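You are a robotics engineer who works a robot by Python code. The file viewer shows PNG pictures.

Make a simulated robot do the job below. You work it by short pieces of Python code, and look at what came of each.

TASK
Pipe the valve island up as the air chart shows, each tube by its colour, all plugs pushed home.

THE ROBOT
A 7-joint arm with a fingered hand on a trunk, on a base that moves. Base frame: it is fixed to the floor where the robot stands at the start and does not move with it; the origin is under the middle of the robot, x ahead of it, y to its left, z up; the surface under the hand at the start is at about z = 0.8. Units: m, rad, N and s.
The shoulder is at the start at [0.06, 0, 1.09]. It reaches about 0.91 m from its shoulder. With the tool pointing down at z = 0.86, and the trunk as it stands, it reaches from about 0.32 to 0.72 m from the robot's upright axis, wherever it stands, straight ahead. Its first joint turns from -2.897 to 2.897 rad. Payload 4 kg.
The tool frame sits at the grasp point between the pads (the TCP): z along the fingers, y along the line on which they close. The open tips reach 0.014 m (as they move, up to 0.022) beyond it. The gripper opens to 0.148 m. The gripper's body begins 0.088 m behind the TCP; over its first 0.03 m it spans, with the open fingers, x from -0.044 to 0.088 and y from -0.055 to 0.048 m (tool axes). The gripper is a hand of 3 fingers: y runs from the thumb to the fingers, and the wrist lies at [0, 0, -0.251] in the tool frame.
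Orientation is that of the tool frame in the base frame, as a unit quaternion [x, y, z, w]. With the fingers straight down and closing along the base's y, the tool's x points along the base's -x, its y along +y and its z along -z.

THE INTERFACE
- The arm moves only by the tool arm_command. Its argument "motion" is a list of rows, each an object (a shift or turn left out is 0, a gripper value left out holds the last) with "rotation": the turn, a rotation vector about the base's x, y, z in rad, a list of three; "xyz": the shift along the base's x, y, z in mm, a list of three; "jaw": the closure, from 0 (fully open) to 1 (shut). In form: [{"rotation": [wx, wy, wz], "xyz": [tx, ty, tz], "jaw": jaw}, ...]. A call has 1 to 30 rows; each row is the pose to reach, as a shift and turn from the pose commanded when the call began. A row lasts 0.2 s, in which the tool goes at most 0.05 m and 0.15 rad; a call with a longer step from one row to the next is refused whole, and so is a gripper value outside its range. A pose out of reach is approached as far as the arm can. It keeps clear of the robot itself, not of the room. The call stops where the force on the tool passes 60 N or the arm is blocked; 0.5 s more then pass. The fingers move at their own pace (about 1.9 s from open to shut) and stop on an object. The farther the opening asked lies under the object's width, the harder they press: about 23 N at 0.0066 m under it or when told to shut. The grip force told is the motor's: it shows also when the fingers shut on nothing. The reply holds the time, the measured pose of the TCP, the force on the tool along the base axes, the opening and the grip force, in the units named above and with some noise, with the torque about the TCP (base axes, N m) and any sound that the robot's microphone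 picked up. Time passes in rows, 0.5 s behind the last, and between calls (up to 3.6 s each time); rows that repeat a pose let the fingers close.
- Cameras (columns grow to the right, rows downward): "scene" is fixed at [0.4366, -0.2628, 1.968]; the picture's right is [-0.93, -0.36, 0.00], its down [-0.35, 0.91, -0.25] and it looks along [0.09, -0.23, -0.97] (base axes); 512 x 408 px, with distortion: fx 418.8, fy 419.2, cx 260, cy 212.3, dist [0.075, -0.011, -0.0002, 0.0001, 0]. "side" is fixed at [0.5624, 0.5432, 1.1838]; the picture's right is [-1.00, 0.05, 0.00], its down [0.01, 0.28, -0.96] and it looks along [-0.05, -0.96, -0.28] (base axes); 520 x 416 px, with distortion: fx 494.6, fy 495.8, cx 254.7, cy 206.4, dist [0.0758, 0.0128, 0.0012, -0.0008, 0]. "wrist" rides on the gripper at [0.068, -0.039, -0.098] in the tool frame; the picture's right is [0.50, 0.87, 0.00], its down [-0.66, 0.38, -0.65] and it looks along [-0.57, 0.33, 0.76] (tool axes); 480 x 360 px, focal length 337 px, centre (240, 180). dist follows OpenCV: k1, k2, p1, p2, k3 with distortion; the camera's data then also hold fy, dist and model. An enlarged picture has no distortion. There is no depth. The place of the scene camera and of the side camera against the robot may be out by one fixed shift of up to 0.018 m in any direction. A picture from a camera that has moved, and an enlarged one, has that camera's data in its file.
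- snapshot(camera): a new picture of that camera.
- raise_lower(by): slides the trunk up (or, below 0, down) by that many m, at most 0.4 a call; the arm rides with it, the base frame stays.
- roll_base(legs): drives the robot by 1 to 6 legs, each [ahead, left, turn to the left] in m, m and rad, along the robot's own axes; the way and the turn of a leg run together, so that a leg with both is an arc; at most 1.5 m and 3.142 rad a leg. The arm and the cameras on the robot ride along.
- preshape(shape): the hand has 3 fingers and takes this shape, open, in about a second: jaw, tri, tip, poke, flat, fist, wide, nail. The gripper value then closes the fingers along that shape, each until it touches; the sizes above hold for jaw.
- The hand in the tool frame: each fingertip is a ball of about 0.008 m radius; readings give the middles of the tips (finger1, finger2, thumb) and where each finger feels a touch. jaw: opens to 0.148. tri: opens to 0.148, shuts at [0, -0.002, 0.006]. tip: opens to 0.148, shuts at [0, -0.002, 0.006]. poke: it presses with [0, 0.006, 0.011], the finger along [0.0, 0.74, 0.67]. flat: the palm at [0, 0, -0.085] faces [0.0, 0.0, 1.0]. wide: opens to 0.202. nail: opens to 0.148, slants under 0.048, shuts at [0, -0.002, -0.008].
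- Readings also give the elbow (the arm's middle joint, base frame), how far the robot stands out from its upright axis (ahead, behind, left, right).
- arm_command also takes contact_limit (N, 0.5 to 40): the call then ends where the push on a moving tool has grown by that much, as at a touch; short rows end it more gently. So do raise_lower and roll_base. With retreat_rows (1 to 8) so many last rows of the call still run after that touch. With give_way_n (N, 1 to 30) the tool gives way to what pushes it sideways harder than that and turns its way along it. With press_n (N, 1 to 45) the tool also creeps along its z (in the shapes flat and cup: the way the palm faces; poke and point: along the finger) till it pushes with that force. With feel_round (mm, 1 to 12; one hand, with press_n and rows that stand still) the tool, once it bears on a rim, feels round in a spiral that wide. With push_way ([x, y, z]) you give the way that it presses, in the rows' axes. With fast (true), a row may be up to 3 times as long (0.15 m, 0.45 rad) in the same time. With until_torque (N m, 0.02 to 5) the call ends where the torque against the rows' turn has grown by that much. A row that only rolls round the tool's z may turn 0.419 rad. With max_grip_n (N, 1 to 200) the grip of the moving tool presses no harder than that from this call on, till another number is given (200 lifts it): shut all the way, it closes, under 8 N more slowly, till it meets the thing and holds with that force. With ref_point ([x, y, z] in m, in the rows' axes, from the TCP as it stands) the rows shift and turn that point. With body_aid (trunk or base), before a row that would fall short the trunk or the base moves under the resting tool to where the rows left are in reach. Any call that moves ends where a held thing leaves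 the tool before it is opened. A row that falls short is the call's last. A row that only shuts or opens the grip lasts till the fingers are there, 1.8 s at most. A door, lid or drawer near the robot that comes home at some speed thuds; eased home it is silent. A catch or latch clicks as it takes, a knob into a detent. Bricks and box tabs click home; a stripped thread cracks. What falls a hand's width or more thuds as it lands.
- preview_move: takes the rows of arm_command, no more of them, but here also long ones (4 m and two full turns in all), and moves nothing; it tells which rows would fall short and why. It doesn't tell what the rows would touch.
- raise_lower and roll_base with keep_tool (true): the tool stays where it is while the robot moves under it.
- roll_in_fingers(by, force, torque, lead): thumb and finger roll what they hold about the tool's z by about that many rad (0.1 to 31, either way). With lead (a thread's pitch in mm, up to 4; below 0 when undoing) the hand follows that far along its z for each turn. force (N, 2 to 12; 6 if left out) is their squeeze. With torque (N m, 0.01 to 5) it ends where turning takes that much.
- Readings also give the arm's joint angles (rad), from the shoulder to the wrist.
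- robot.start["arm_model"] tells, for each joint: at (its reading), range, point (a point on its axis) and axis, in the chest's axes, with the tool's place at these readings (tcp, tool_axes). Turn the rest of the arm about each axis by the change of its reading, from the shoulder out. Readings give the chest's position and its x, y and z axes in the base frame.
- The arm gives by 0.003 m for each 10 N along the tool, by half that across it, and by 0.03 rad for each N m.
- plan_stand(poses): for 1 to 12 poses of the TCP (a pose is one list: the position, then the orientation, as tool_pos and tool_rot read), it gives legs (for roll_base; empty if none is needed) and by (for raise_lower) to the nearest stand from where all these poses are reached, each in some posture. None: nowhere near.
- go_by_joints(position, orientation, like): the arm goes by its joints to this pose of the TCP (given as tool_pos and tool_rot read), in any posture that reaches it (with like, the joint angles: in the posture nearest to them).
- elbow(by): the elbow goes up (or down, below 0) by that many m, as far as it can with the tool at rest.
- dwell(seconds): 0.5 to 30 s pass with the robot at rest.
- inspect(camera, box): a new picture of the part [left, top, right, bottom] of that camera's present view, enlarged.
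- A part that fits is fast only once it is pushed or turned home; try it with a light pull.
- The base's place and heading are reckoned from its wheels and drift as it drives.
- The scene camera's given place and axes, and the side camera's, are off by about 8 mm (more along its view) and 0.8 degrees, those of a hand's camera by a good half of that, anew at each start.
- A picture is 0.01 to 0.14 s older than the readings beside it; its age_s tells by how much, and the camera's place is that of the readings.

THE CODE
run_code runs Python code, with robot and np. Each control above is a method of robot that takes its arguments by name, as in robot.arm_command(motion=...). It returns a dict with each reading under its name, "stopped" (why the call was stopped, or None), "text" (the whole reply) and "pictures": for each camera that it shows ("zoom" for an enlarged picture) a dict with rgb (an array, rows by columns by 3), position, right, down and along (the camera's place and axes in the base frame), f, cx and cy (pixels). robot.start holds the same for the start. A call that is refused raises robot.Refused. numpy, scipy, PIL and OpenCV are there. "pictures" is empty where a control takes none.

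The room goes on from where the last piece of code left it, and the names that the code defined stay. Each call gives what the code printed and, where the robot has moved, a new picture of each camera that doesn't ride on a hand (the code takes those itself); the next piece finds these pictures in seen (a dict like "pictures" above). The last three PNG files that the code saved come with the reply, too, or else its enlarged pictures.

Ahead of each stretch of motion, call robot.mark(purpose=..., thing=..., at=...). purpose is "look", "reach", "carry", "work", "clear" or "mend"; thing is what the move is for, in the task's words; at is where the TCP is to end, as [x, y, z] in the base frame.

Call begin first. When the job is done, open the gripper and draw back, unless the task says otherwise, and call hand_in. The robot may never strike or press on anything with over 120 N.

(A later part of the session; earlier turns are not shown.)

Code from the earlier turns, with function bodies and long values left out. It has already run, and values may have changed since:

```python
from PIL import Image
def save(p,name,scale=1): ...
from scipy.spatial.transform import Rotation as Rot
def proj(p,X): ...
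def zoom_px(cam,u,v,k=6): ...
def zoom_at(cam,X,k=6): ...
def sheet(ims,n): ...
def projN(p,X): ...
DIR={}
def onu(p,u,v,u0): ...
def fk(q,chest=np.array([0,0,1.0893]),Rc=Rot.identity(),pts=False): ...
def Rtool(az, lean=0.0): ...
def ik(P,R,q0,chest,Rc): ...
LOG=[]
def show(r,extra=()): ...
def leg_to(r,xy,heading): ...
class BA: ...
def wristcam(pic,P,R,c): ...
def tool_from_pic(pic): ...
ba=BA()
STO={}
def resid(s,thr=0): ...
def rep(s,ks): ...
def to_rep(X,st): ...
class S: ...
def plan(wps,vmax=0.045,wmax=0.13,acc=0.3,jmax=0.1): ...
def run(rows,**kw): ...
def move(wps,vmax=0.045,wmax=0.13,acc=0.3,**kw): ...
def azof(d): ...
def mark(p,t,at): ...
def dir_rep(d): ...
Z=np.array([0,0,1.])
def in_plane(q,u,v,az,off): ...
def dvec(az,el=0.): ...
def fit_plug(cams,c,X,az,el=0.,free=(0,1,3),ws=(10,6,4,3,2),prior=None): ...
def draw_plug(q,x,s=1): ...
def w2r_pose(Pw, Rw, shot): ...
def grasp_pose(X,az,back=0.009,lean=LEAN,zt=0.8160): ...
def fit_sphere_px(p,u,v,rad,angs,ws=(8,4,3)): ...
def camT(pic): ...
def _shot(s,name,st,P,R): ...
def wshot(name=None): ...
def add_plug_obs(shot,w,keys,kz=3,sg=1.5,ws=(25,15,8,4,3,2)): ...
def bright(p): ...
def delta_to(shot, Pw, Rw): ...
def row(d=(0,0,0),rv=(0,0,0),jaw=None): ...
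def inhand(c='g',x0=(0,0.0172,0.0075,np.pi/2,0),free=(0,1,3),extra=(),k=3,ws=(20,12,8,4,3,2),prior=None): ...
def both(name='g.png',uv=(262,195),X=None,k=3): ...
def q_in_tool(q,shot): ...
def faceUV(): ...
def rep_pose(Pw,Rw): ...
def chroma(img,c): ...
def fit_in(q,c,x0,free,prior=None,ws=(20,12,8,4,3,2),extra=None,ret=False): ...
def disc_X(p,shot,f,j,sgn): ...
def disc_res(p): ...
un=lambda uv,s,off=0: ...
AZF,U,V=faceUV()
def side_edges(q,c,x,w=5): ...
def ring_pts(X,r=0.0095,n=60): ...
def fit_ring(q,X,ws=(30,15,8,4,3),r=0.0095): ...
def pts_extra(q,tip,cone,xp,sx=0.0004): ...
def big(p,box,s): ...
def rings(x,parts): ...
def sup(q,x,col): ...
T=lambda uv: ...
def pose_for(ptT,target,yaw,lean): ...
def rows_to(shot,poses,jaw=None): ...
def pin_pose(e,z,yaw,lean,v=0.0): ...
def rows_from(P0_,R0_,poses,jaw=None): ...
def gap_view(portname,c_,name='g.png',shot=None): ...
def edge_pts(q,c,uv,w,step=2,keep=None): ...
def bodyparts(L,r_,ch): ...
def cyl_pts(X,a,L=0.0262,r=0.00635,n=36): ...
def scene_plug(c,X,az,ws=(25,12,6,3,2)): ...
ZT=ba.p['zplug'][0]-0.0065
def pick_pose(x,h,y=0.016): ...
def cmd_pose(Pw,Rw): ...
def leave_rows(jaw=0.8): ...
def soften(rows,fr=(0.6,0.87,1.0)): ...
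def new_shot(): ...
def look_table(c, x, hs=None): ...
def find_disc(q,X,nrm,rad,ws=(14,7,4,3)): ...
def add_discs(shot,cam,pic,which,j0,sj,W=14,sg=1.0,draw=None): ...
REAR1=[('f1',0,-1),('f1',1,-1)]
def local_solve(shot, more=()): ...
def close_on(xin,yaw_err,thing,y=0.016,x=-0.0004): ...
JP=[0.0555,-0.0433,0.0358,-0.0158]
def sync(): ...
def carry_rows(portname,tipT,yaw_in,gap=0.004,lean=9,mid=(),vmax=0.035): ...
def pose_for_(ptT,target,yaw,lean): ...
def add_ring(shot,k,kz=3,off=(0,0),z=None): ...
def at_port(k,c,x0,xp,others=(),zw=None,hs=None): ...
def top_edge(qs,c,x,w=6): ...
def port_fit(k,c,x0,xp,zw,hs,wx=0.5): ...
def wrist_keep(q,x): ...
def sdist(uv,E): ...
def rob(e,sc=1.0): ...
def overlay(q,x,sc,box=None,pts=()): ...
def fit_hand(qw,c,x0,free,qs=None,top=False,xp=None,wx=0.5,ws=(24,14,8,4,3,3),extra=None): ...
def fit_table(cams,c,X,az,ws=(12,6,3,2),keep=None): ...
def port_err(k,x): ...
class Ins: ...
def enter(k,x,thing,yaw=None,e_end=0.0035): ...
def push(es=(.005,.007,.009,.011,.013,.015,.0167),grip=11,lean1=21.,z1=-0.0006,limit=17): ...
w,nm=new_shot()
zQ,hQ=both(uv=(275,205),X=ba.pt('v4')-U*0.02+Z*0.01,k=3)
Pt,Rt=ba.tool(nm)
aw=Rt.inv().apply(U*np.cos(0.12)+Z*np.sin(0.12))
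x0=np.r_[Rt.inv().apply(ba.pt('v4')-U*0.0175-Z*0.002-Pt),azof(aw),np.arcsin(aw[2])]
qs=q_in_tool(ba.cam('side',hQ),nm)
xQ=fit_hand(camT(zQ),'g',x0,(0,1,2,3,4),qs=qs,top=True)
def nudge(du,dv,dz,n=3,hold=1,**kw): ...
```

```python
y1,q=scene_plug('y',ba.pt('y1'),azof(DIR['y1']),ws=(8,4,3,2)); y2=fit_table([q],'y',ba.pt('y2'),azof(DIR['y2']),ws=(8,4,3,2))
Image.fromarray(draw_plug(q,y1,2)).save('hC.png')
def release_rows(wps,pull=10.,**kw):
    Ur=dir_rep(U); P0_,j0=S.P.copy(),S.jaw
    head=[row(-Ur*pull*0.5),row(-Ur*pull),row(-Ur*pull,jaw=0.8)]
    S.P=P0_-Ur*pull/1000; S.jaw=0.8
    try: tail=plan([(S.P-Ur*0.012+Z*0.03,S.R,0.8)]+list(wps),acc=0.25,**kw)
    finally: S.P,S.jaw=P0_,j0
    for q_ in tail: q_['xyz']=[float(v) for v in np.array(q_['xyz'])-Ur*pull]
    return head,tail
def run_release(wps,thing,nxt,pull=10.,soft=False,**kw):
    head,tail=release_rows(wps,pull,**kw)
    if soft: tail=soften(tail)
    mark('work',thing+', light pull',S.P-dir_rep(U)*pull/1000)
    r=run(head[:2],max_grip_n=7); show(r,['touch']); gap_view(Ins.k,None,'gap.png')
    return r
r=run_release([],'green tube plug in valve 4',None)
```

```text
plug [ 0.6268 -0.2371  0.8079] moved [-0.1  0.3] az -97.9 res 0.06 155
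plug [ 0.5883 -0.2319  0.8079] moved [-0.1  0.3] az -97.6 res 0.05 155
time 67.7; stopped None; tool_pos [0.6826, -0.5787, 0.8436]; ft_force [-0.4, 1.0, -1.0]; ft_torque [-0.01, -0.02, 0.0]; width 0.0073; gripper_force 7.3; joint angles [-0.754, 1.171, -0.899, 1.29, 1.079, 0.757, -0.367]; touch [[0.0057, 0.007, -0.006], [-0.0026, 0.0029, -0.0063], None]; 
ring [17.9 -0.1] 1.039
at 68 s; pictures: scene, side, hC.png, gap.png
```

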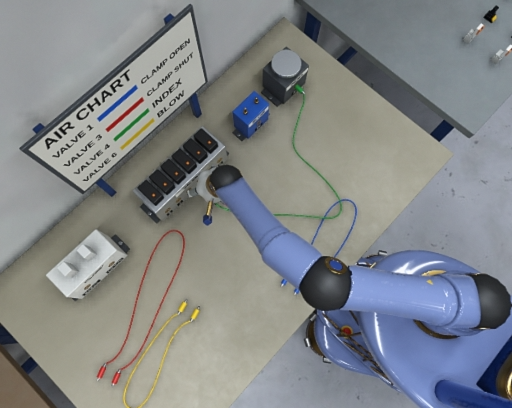

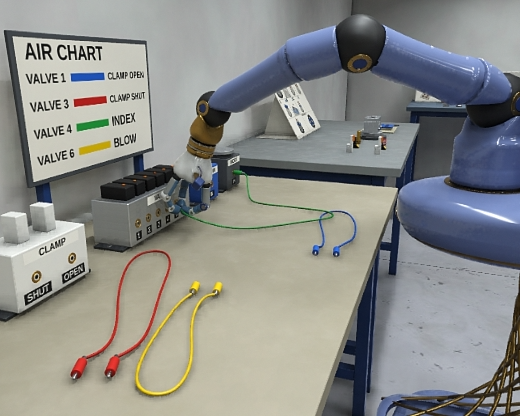

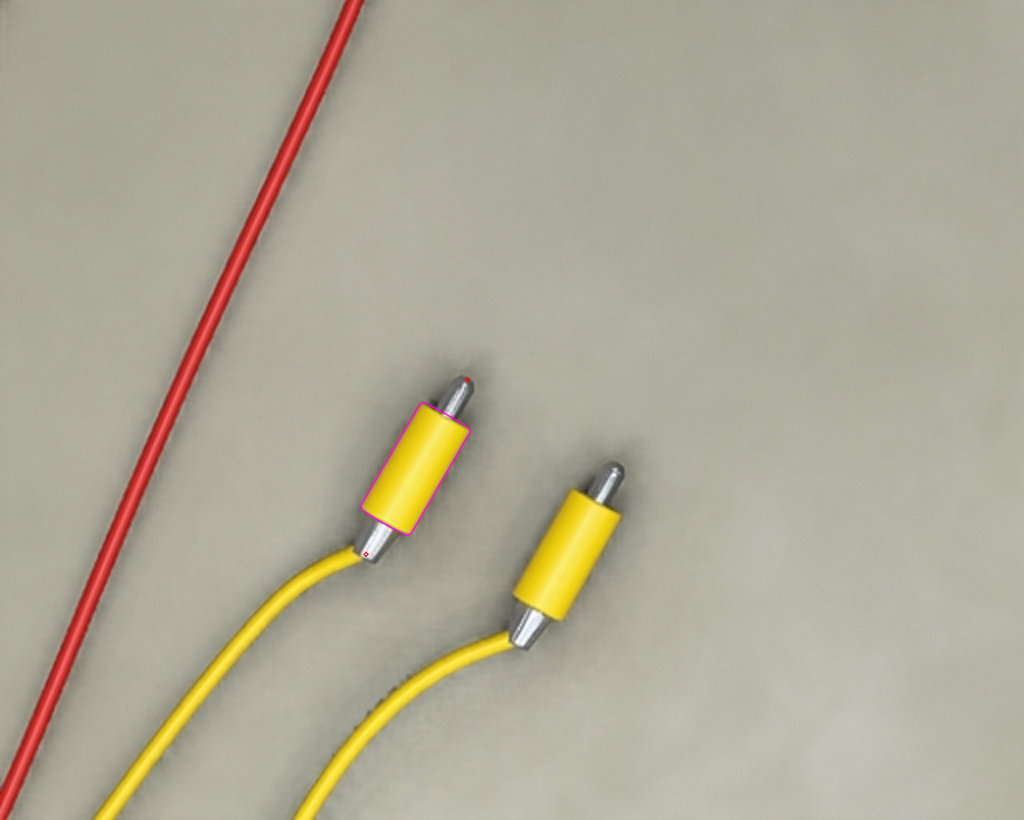

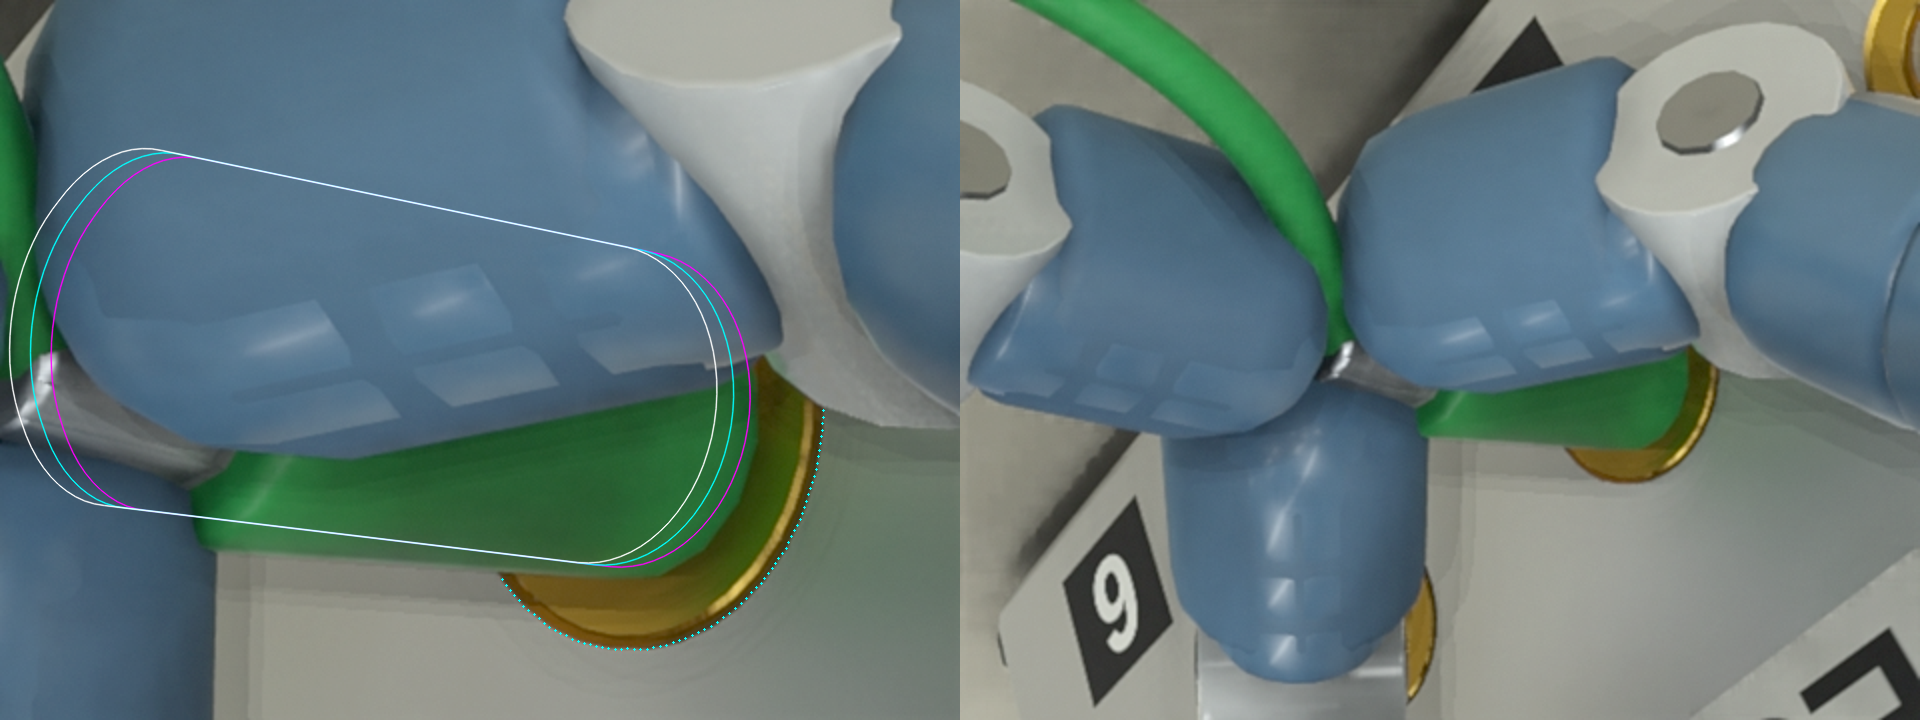

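```python
def leave(wps,**kw):
    j0=S.jaw; S.jaw=0.8
    try: rows=[row(jaw=0.8)]+plan([(S.P-dir_rep(U)*0.012+Z*0.03,S.R,0.8)]+list(wps),acc=0.25,**kw)
    finally: S.jaw=j0
    return rows
def twist_pose(x,h,psi,lat,y=0.016):
    Rw0=Rtool(x[3]); Pw=x[:3]+Rw0.apply([lat,-y,0]); Pw[2]=ZT-0.0012+h; return Pw,Rtool(x[3]+np.radians(psi))
S.err=np.array([-0.0012,0.0005,0.0])
Hw,Rw=twist_pose(y1,0.04,27,-0.005); H,Rh=cmd_pose(Hw,Rw)
side=Rot.from_euler('z',S.r['robot x, y, heading'][2]).apply([0,0.15,0])
mark('clear','green tube plug in valve 4',H-side)
rows=leave([(H-side+Z*0.01,Rh,0.82)]); print(len(rows),H-side)
r=run(rows); show(r)
def roll(leg,st,thing,at):
    mark('reach',thing,at); a=np.array(S.r['robot x, y, heading'])
    r=robot.roll_base(legs=[leg]); LOG.append(r); S.r=r; b=np.array(r['robot x, y, heading']); Rz=Rot.from_euler('z',b[2]-a[2])
    S.P=Rz.apply(S.P-np.r_[a[:2],0])+np.r_[b[:2],0]; S.R=Rz*S.R
    R_,t_=ba.T(S.st); STO[st]=np.r_[b[:2],0]; d=R_.apply(STO[st])+t_-STO[st]
    ba.add('st_'+st,[d[0],d[1],ba.p['st_'+S.st][2]],[.008,.008,.015]); S.st=st; show(r,['robot x, y, heading']); print(S.P); return r
r=roll([0,0.15,0],'A2','yellow tube plug',H+Z*0.01)
w,nm=new_shot(); save(w,'wF.png',2)
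```

```text
13 [ 0.5694 -0.3779  0.8402]
time 71.4; stopped None; tool_pos [0.5708, -0.377, 0.8497]; ft_force [0.9, 0.8, 0.4]; ft_torque [0.0, 0.03, 0.0]; width 0.0268; gripper_force 0.0; joint angles [-1.168, 1.159, -1.051, 1.412, 1.037, 1.171, 0.84]; 
time 73.3; stopped None; tool_pos [0.6326, -0.2332, 0.8505]; ft_force [0.2, -0.4, 0.0]; ft_torque [-0.02, 0.04, 0.01]; width 0.0268; gripper_force 0.0; joint angles [-1.168, 1.159, -1.051, 1.412, 1.037, 1.169, 0.838]; robot x, y, heading [0.0368, -0.3094, -0.39]; 
[ 0.6316 -0.2248  0.8502]
at 73 s; pictures: scene, side, wF.png
```

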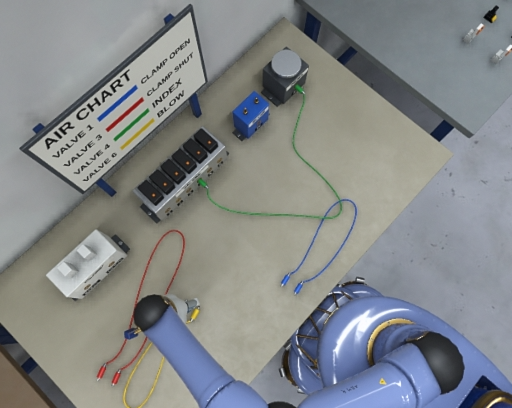

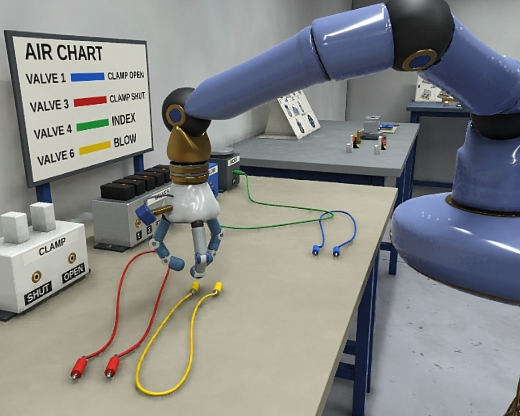

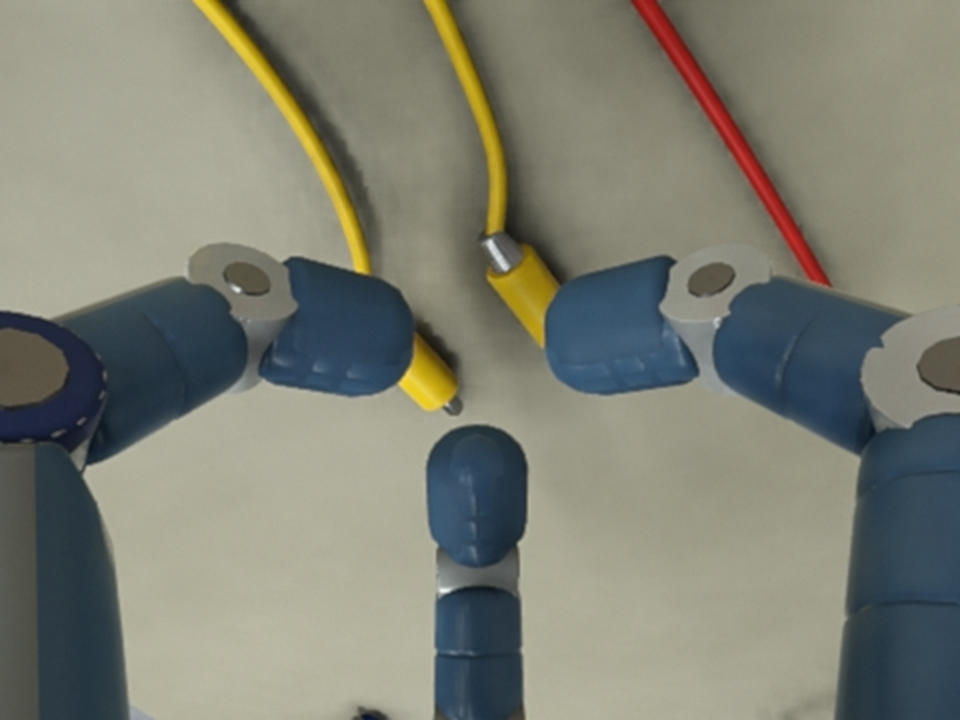

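```python
print(tool_from_pic(w)[0],S.r['tool_pos'],S.r['chest position'])
hs=zoom_at('side',ba.tool(nm)[0]+Z*0.02,k=4.5); save(hs,'hC.png',2)
ims=[]
for k,x in (('y1',y1),('y2',y2)):
    ba.add(k+'b',x[:2],0.0003)
    q=ba.cam('wrist',w,nm); z=zoom_px('wrist',*proj(q,x[:3]),k=2.5); q=ba.cam('wrist',z,nm)
    xw=fit_table([q],'y',x[:3],x[3],ws=(50,30,15,8,4,3,2)); ims.append(overlay(q,xw,2)); ba.obs.append((k+'b','wrist',z,*proj(q,xw[:3]),2.0,nm))
Image.fromarray(sheet(ims,2)).save('g.png')
```

```text
[ 0.6353 -0.2321  0.8489] [0.6326, -0.2332, 0.8505] [0.0374, -0.3112, 1.0898]
plug [ 0.6254 -0.2317  0.8079] moved [-1.4  5.3] az -84.3 res 0.55 15
plug [ 0.5965 -0.2297  0.8079] moved [8.2 2.2] az -99.7 res 0.34 115
at 73 s; pictures: hC.png, g.png
```

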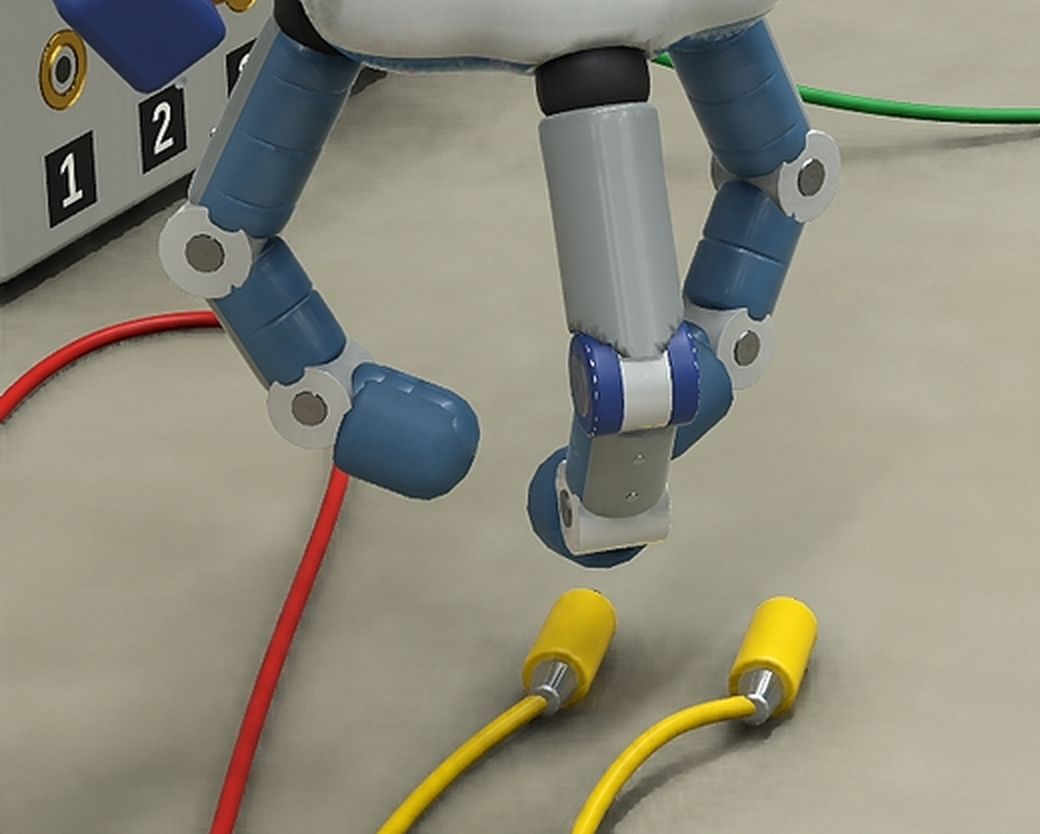

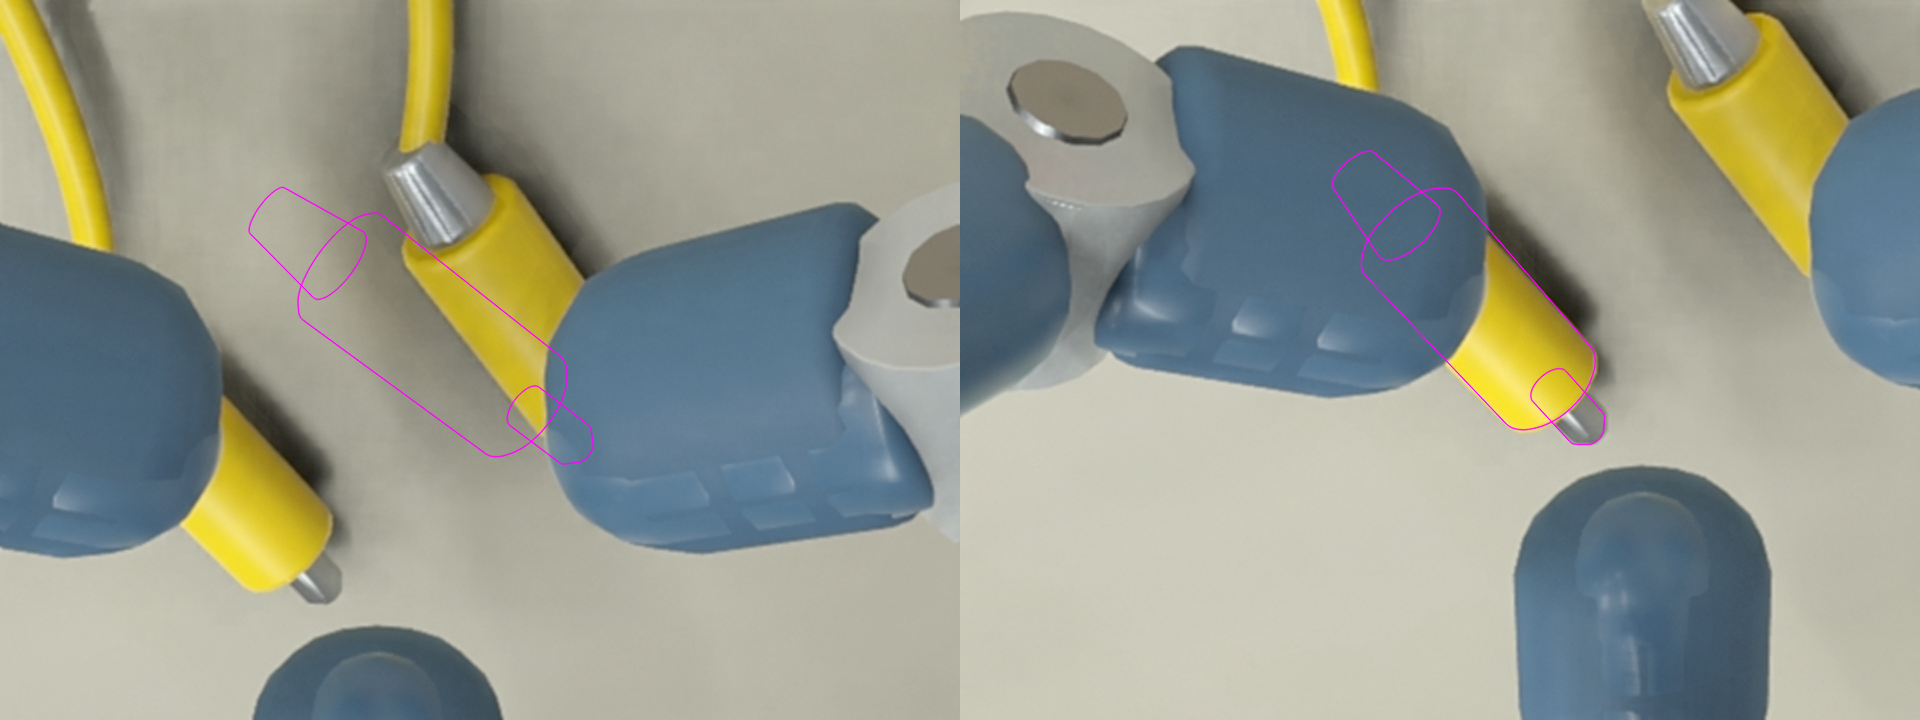

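```python
o1=ba.obs.pop(-2); z=o1[2]; q=ba.cam('wrist',z,nm)
xw=fit_table([q],'y',y1[:3]+[0.0082,0.0022,0],y1[3]-0.02,ws=(15,8,4,3,2)); ba.obs.append(('y1b','wrist',z,*proj(q,xw[:3]),2.0,nm)); Image.fromarray(overlay(q,xw,2)).save('g.png')
local_solve(nm,('st_A2',))
J82=[0.0603,-0.0457,0.0423,-0.0169]
add_discs(nm,'side',hs,[('f1',0,-1),('f1',1,-1),('f2',0,1),('f2',1,1)],J82,0.0006,W=12); add_discs(nm,'wrist',w,REAR1,J82,0.0006,W=8)
local_solve(nm,('st_A2','y1b','y2b')); rep(ba,['st_A','st_A2','j_'+nm]); Pt,Rt=ba.tool(nm); print(Pt,np.degrees(azof(Rt.apply([0,1,0]))),Rt.apply([0,0,1]))
```

```text
plug [ 0.6343 -0.2353  0.8079] moved [-0.6 -0.4] az -98.4 res 0.36 132
solve (np.float64(0.9282793724174931), 13) n [-0.09 -0.03  0.29 -0.02  0.18  0.09] sd [0.9  0.9  0.85] [-0.2  0.7  0.2 -0.5 -0.9 -0.3  0.1 -0.1 -0.   0.3 -0.   0.1  0. ]
 disc side f1 0 [102.  126.3] [-1.6 -2.3] 1.02 60
 disc side f1 1 [154.1 203.9] [-2.4 -2. ] 1.02 58
 disc side f2 0 [405.1  88.7] [-2.5 -1.8] 1.0 60
 disc side f2 1 [373. 174.] [-1.9 -1.7] 1.03 60
 disc wrist f1 1 [354.9 139.3] [ 0.8 -1.1] 1.03 57
solve (np.float64(2.133401084496313), 31) n [-0.08 -0.03  1.27  0.1   0.2   0.07] sd [0.9  0.9  0.41] [-0.2  0.5 -0.3 -0.2 -0.9 -0.3  0.1 -0.1 -0.   1.4  0.1  0.1  0.   0.1 -0.2  0.3  0.1 -0.4 -0.1  0.3  0.2 -0.   0.2 -0.2  0.3  0.3 -0.1  0.4 -0.  -0.3  0.6]
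st_A [0.0004 0.0128 0.0086] None
st_A2 [-0.0078  0.0113  0.0099] [0.001  0.0042 0.0071]
j_S25 [ 0.0601 -0.0458  0.0425 -0.0168] [0.0003 0.0004 0.0002 0.0003]
[ 0.6266 -0.2149  0.8501] -71.34216294977993 [ 0.0023  0.0007 -1.    ]
at 73 s; pictures: g.png
```

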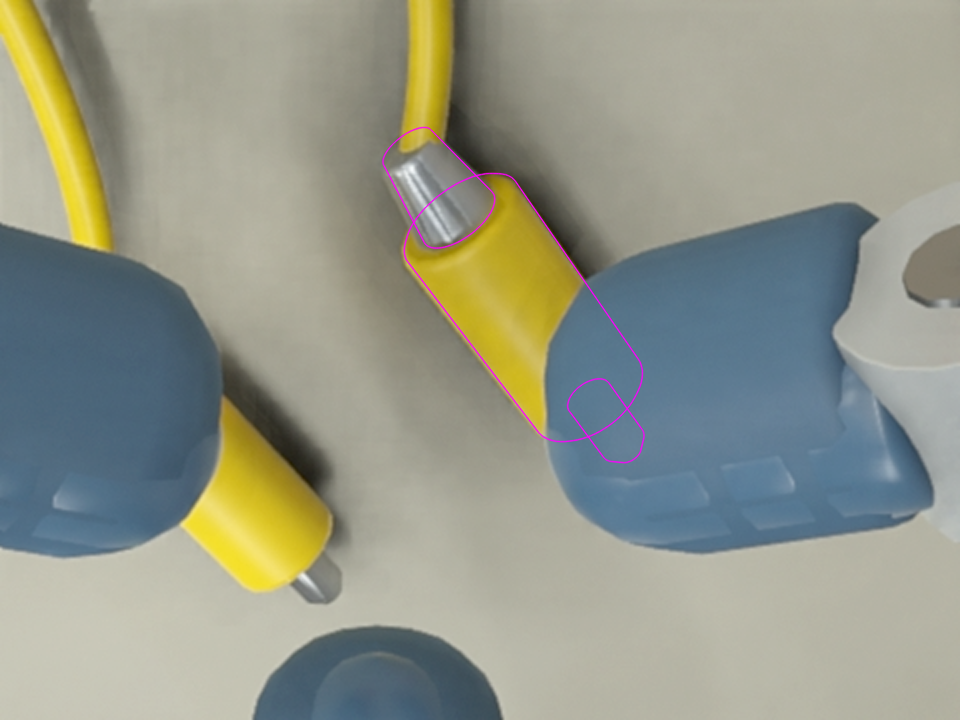

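```python
S.err=np.zeros(3); sync()
def twist_land(x,psi,lat,thing,h=0.0018):
    w0_=[cmd_pose(*twist_pose(x,0.022,psi,lat))+(0.82,),cmd_pose(*twist_pose(x,h,psi,lat))+(0.82,)]
    rows=soften(plan(w0_,vmax=0.02,acc=0.4),(0.75,1.0))
    n=max(3,int(np.ceil(abs(psi)/7)))
    for f in np.arange(1,n+1)/n:
        P,R=cmd_pose(*twist_pose(x,h,psi*(1-f),lat*(1-f))); rows.append(row((P-S.P)*1000,(R*S.R.inv()).as_rotvec(),0.82 if f<0.7 else 0.85))
    mark('reach',thing,P); print(len(rows)); r=run(rows,contact_limit=None) if False else run(rows); show(r,['touch','fingertips']); return r
r=twist_land(y1,27,-0.0045,'yellow tube plug')
xw,zt_,ht_=look_table('y',y1); save(S.w,'wF.png',2)
```

```text
10
time 75.7; stopped None; tool_pos [0.6343, -0.2381, 0.8024]; ft_force [0.2, 0.1, 1.2]; ft_torque [0.0, 0.01, 0.01]; width 0.0217; gripper_force 0.0; joint angles [-1.141, 1.265, -1.038, 1.388, 1.127, 1.138, 1.269]; touch None; fingertips [[0.0159, 0.0088, -0.0093], [-0.0158, 0.0096, -0.0079], [0.001, -0.0189, -0.0085]]; 
plug [ 0.6261 -0.2371  0.8079] moved [-0.7  0. ] az -99.3 res 0.37 240
tool [ 0.6285 -0.2227  0.8009] in tool [-0.4308 14.6125 -7.0613] 91.14886709969626
at 76 s; pictures: scene, side, g.png, wF.png
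```

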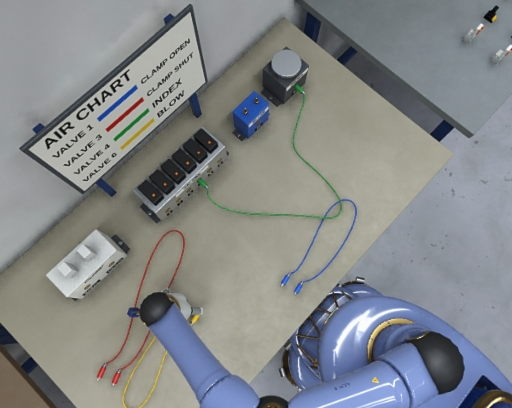

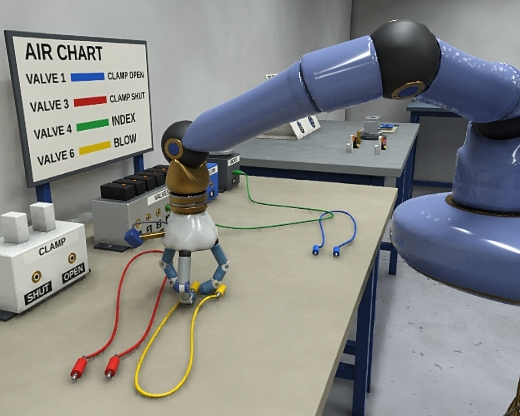

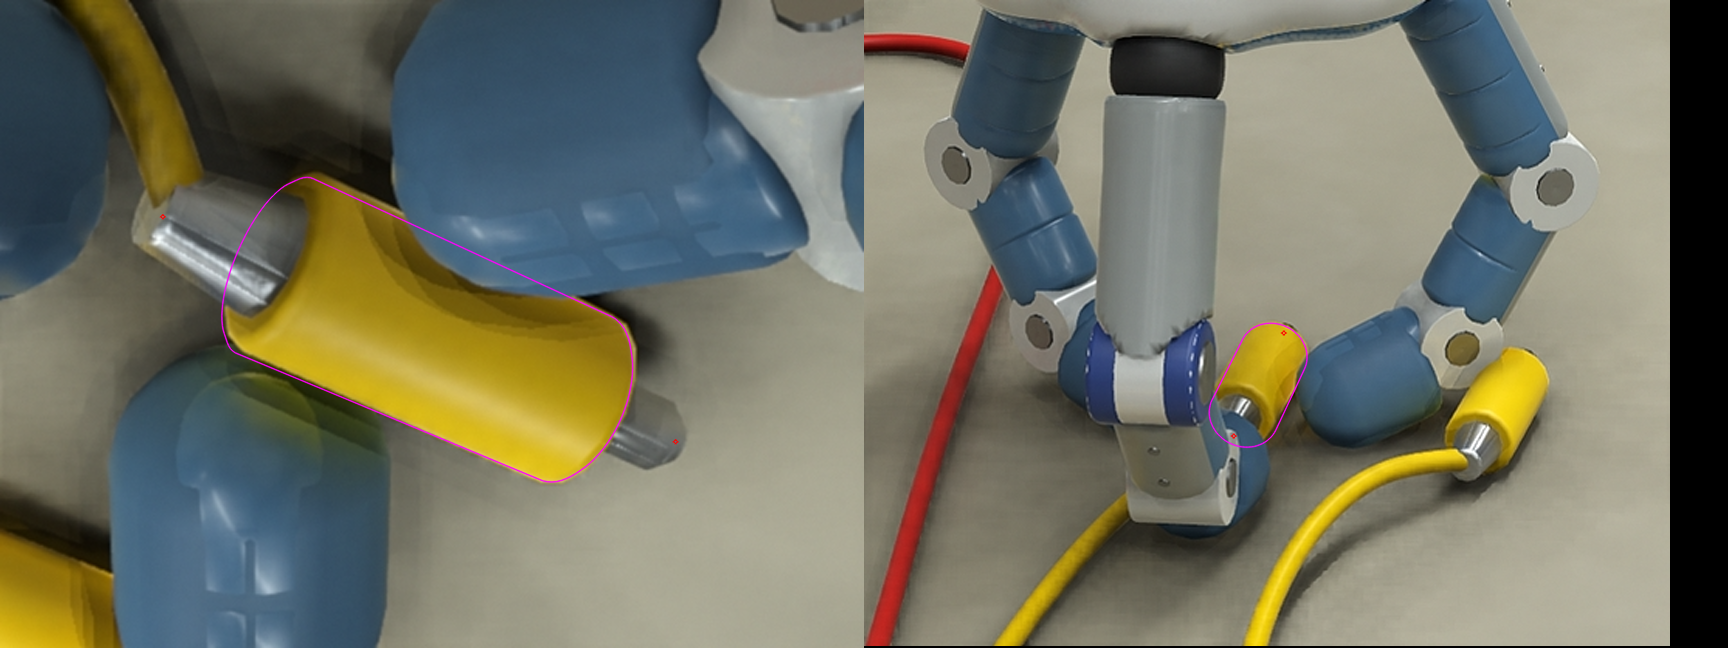

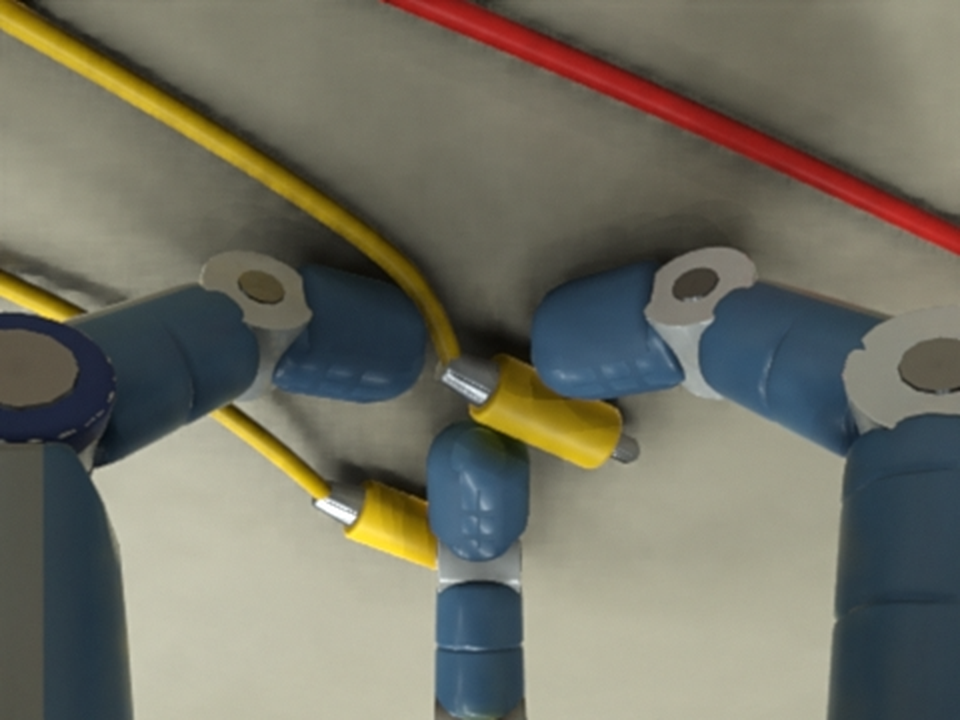

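```python
J85=[0.0585,-0.0447,0.0400,-0.0165]; BACK=[('f1',0,-1),('f1',1,-1),('f2',0,1),('f2',1,1)]
def refine_table(key,x,xw,zt_,ht_,which,j0):
    nm=S.shot; ba.add(key,x[:2],0.0005); ba.obs.append((key,'wrist',zt_,*proj(ba.cam('wrist',zt_,nm),xw[:3]),1.5,nm))
    add_discs(nm,'side',ht_,which,j0,0.001); add_discs(nm,'wrist',S.w,REAR1,j0,0.001,W=8); local_solve(nm,(key,))
    Pt,Rt=ba.tool(nm); xin=Rt.inv().apply(ba.pt(key)-Pt); yaw=azof(Rt.inv().apply(dvec(xw[3])))-np.pi/2; print(Pt,xin*1000,np.degrees(yaw),ba.p['j_'+nm]); return xin,yaw
xin,yaw=refine_table('y1c',y1,xw,zt_,ht_,BACK,J85)
def close_on(xin,yaw,thing,y=0.0152,x=-0.0004,jaw=0.945):
    d=S.R.apply([xin[0]-x,xin[1]-y,0])*1000; d[2]=-(xin[2]+0.0086)*1000; rv=[0,0,-float(yaw)] if abs(yaw)>0.012 else [0,0,0]
    j1=S.jaw if S.jaw>0.835 else 0.86
    mark('reach',thing,S.P+d/1000)
    r=run([row(d,rv,j1)]*3+[row(d,rv,jaw)]*2,press_n=3,max_grip_n=3.5); show(r,['fingertips','touch','mean force']); return r
def pinched(c,X,which,x0=(-0.001,0.017,-0.0085,np.pi/2,0),free=(0,1,2,3)):
    w,nm=new_shot(); zw=zoom_px('wrist',272,205,k=3); hs=zoom_at('side',X)
    add_discs(nm,'side',hs,which,JP,0.001); add_discs(nm,'wrist',S.w,REAR1,JP,0.001,W=9); local_solve(nm)
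    Pt,Rt=ba.tool(nm); print(Pt,'bench plug z in tool',Pt[2]-ba.p['zplug'][0])
    xa=fit_hand(camT(zw),c,np.array(x0),(0,1,3))
    return fit_hand(camT(zw),c,xa,free,qs=q_in_tool(ba.cam('side',hs),nm),ws=(10,6,4,3))
r=close_on(xin,yaw,'yellow tube plug')
xJ=pinched('y',y1[:3]+Z*0.015,BACK)
```

```text
disc side f1 0 [ 59.2 106.3] [-5.  -1.5] 1.04 51
 disc side f1 1 [112.6 213.9] [-4.9 -0.4] 1.04 52
 disc side f2 0 [445.5 120.3] [-3.9 -2.1] 1.02 60
 disc side f2 1 [385.6 224.6] [-3.2 -1. ] 1.02 59
 disc wrist f1 0 [469.5 182.2] [ 1.7 -0.4] 1.02 37
 disc wrist f1 1 [347.  141.6] [ 1.1 -1.5] 1.02 60
solve (np.float64(1.4679643932111697), 26) n [1.16 0.09 0.46 0.05 0.71 0.22] sd [0.15 0.48 0.3 ] [-0.1 -0.   1.3  0.1  0.5  0.   0.4  0.1  0.  -0.2  0.2 -0.1  0.3  0.3 -0.  -0.1 -0.2 -0.1  0.4  0.2  0.2  0.3 -0.2  0.2 -0.2  0.5]
[ 0.6297 -0.2226  0.8014] [-0.8092 14.8881 -6.5942] 1.1612117614460202 [ 0.0587 -0.0448  0.0403 -0.0162]
time 77.5; stopped None; tool_pos [0.633, -0.2382, 0.7994]; ft_force [-0.6, 0.3, 3.2]; ft_torque [0.0, 0.03, 0.0]; width 0.0136; gripper_force 3.3; joint angles [-1.143, 1.269, -1.035, 1.389, 1.131, 1.133, 1.283]; fingertips [[0.013, 0.007, -0.0088], [-0.0129, 0.0076, -0.0085], [0.0, -0.0146, -0.0088]]; touch [[0.0081, 0.0069, -0.006], [-0.0083, 0.0072, -0.006], [0.0004, -0.015, -0.0014]]; mean force [0.33, -0.23, 2.98]; 
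 disc side f1 0 [ 70.3 119.9] [0.9 0.2] 1.04 51
 disc side f1 1 [126.  226.2] [1.3 0.7] 1.04 59
 disc side f2 0 [438.1 136.2] [ 2.9 -0.5] 1.02 60
 disc side f2 1 [372.8 238. ] [2.7 0.1] 1.02 60
 disc wrist f1 0 [450.3 183.6] [1.6 0. ] 1.03 52
 disc wrist f1 1 [331.3 147.3] [ 0.1 -0.4] 1.01 60
solve (np.float64(0.5589855572273432), 22) n [-0.53  0.09 -0.07  0.07  0.48  0.32] sd [0.17 0.8  0.42] [-0.6  0.1 -0.1  0.   0.2  0.2  0.3 -0.1  0.2  0.1  0.2 -0.3  0.1 -0.2 -0.2  0.2 -0.3  0.3  0.  -0.2  0.4  0. ]
[ 0.6294 -0.2227  0.7989] bench plug z in tool -0.009079074734291925
in hand [-1.43 17.71 -8.5 ] [91.4  0. ] res 0.24 [138] tip [-1.96 39.7  -8.5 ] pinch [-1.22  8.71 -8.5 ]
in hand [-0.97 17.25 -8.98] [91.3  0. ] res 0.39 [139, 88] tip [-1.48 39.24 -8.98] pinch [-0.75  8.25 -8.98]
at 77 s; pictures: scene, side, g.png
```

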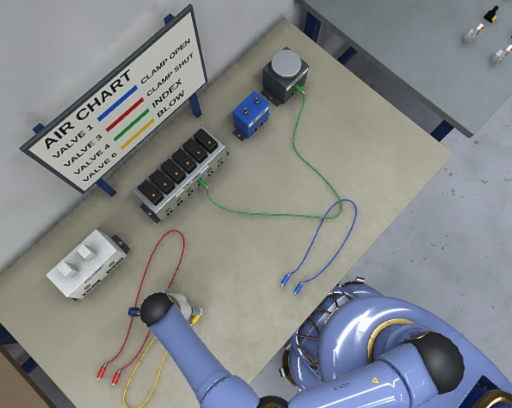

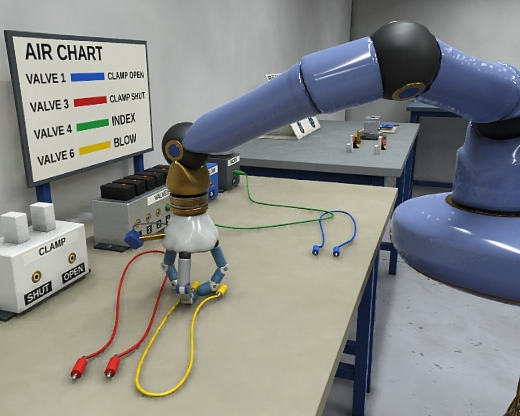

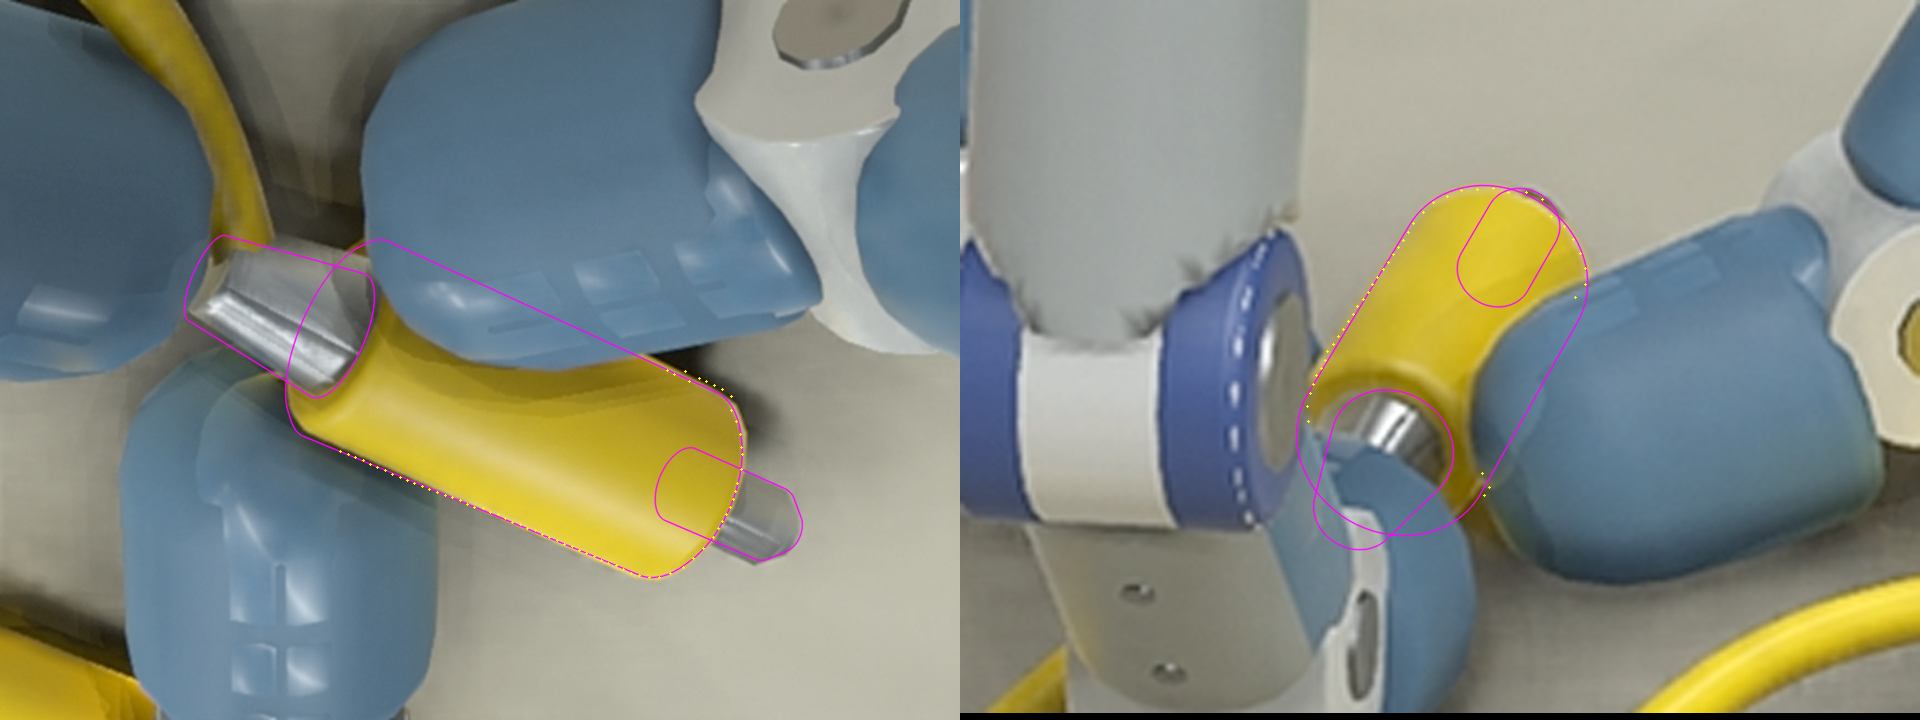

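```python
def uvz(u,v,z): return U*u+V*v+Z*z
def carry(portname,x,thing,mids=(),gap=0.004,yaw=2.0,lean=8.5,vmax=0.038,lift=True,roll=0.):
    tip=x[:3]+0.022*dvec(x[3],x[4])
    if lift: tip=tip+[-0.0008,-0.0005,0.0036]
    Pw,Rw=pose_for_(tip,ba.pt(portname)-U*gap,yaw,lean); Pe,Re=cmd_pose(Pw,Rw); Ur=dir_rep(U); rv=(Re*S.R.inv()).as_rotvec()
    wps=[(S.P+Z*0.022,Rot.from_rotvec(rv*0.02)*S.R)] if S.P[2]<0.815 else []
    for X,f in mids: wps.append((cmd_pose(X,Re)[0],Rot.from_rotvec(rv*f)*S.R))
    wps+=[(Pe-Ur*0.035+Z*0.005,Re),(Pe,Re)]
    rows=soften(plan(wps,vmax=vmax,wmax=0.13,acc=0.22),(0.7,1.0)); print(len(rows),robot.preview_move(motion=rows)['text'].split('\n')[0])
    mark('carry',thing,Pe); r=run(rows); show(r,['fingertips','touch']); return r
def port_look(k,c,x0,xp,others=()):
    w,nm=new_shot(); zw=zoom_px('wrist',285,215,k=3); hs=zoom_at('side',ba.pt(k)-U*0.02+Z*0.01); S.zw,S.hs=zw,hs; save(w,'wF.png',2)
    add_discs(nm,'side',hs,REAR1,JP,0.0012,W=22); add_discs(nm,'wrist',w,REAR1,JP,0.0012,W=9); ba.pr['n_'+nm]=(np.zeros(6),np.array([.002]*3+[.004]*3)); local_solve(nm)
    add_ring(nm,k,z=zw)
    for o in others: add_ring(nm,o)
    local_solve(nm); qs=q_in_tool(ba.cam('side',hs),nm); out=[]
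    for kw in (dict(xp=xp),dict(qs=qs,top=True,xp=xp)):
        x=fit_hand(camT(zw),c,x0,(0,1,2,3,4),**kw); port_err(k,x); out.append(x)
    return out
def carried(x):
    x=x.copy(); x[2]+=0.002; x[4]=0.09; x[3]+=0.03; return x
sync()
r=carry('v6',xJ,'yellow tube plug to valve 6',mids=[(uvz(0.735,-0.19,0.872),0.55)],gap=0.006)
if not r['stopped']: xa,xb=port_look('v6','y',carried(xJ),-0.0007,('v5',))
```

```text
18 every row is in reach
time 81.6; stopped None; tool_pos [0.6425, -0.6408, 0.8395]; ft_force [0.3, 0.4, -0.1]; ft_torque [0.01, -0.03, -0.01]; width 0.0115; gripper_force 3.4; joint angles [-0.284, 1.171, -0.829, 1.157, 0.939, 1.016, -0.621]; fingertips [[0.0128, 0.0079, -0.0088], [-0.0116, 0.0062, -0.008], [-0.0001, -0.0123, -0.0081]]; touch [[0.0073, 0.0056, -0.0067], [-0.0058, 0.007, -0.0076], [-0.0006, -0.006, -0.0078]]; 
 disc side f1 0 [224.3 170.7] [-4.6  1.5] 1.02 60
 disc side f1 1 [258.4 231.8] [-4.8  1.9] 1.02 60
 disc wrist f1 0 [446.2 183.9] [-2.4  0.2] 1.02 60
 disc wrist f1 1 [329.1 147.1] [-2.1 -0.6] 1.02 60
solve (np.float64(0.9138465523911945), 18) n [ 2.08  0.2  -0.3  -0.23  0.14 -0.14] sd [0.4  1.93 0.65] [ 1.   0.1 -0.1 -0.1  0.  -0.  -0.3  0.2 -0.4  0.4 -0.1 -0.2  0.3  0.2 -0.  -0.1  0.3  0.2]
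 ring v6 [ 1.8 -4.4] 1.025 86
 ring v5 [ 5.  -6.3] 1.046 35
solve (np.float64(1.265742477969999), 22) n [ 2.26 -1.   -0.46 -1.29 -0.08  0.43] sd [0.29 0.5  0.36] [ 0.2  0.1 -0.2 -0.   1.1 -0.5 -0.2 -0.3 -0.   0.1 -0.3  0.2 -0.4  0.5 -0.2 -0.4  0.1  0.  -0.1 -0.2  0.2  0.1]
in hand [-1.64 17.49 -7.81] [95.8  2.2] res 0.24 [132] tip [-3.85 39.36 -6.98] pinch [-0.73  8.54 -8.16]
   port - tip [ 6.7 -0.  -1.1] yaw,pitch [-3.9  6.3]
in hand [-1.17 16.8  -8.29] [93.7 -0.3] res 0.24 [137, 53] tip [-2.6  38.75 -8.38] pinch [-0.59  7.81 -8.25]
   port - tip [ 7.5 -1.3 -2.4] yaw,pitch [-1.9  8.8]
at 82 s; pictures: scene, side, wF.png, g.png
```

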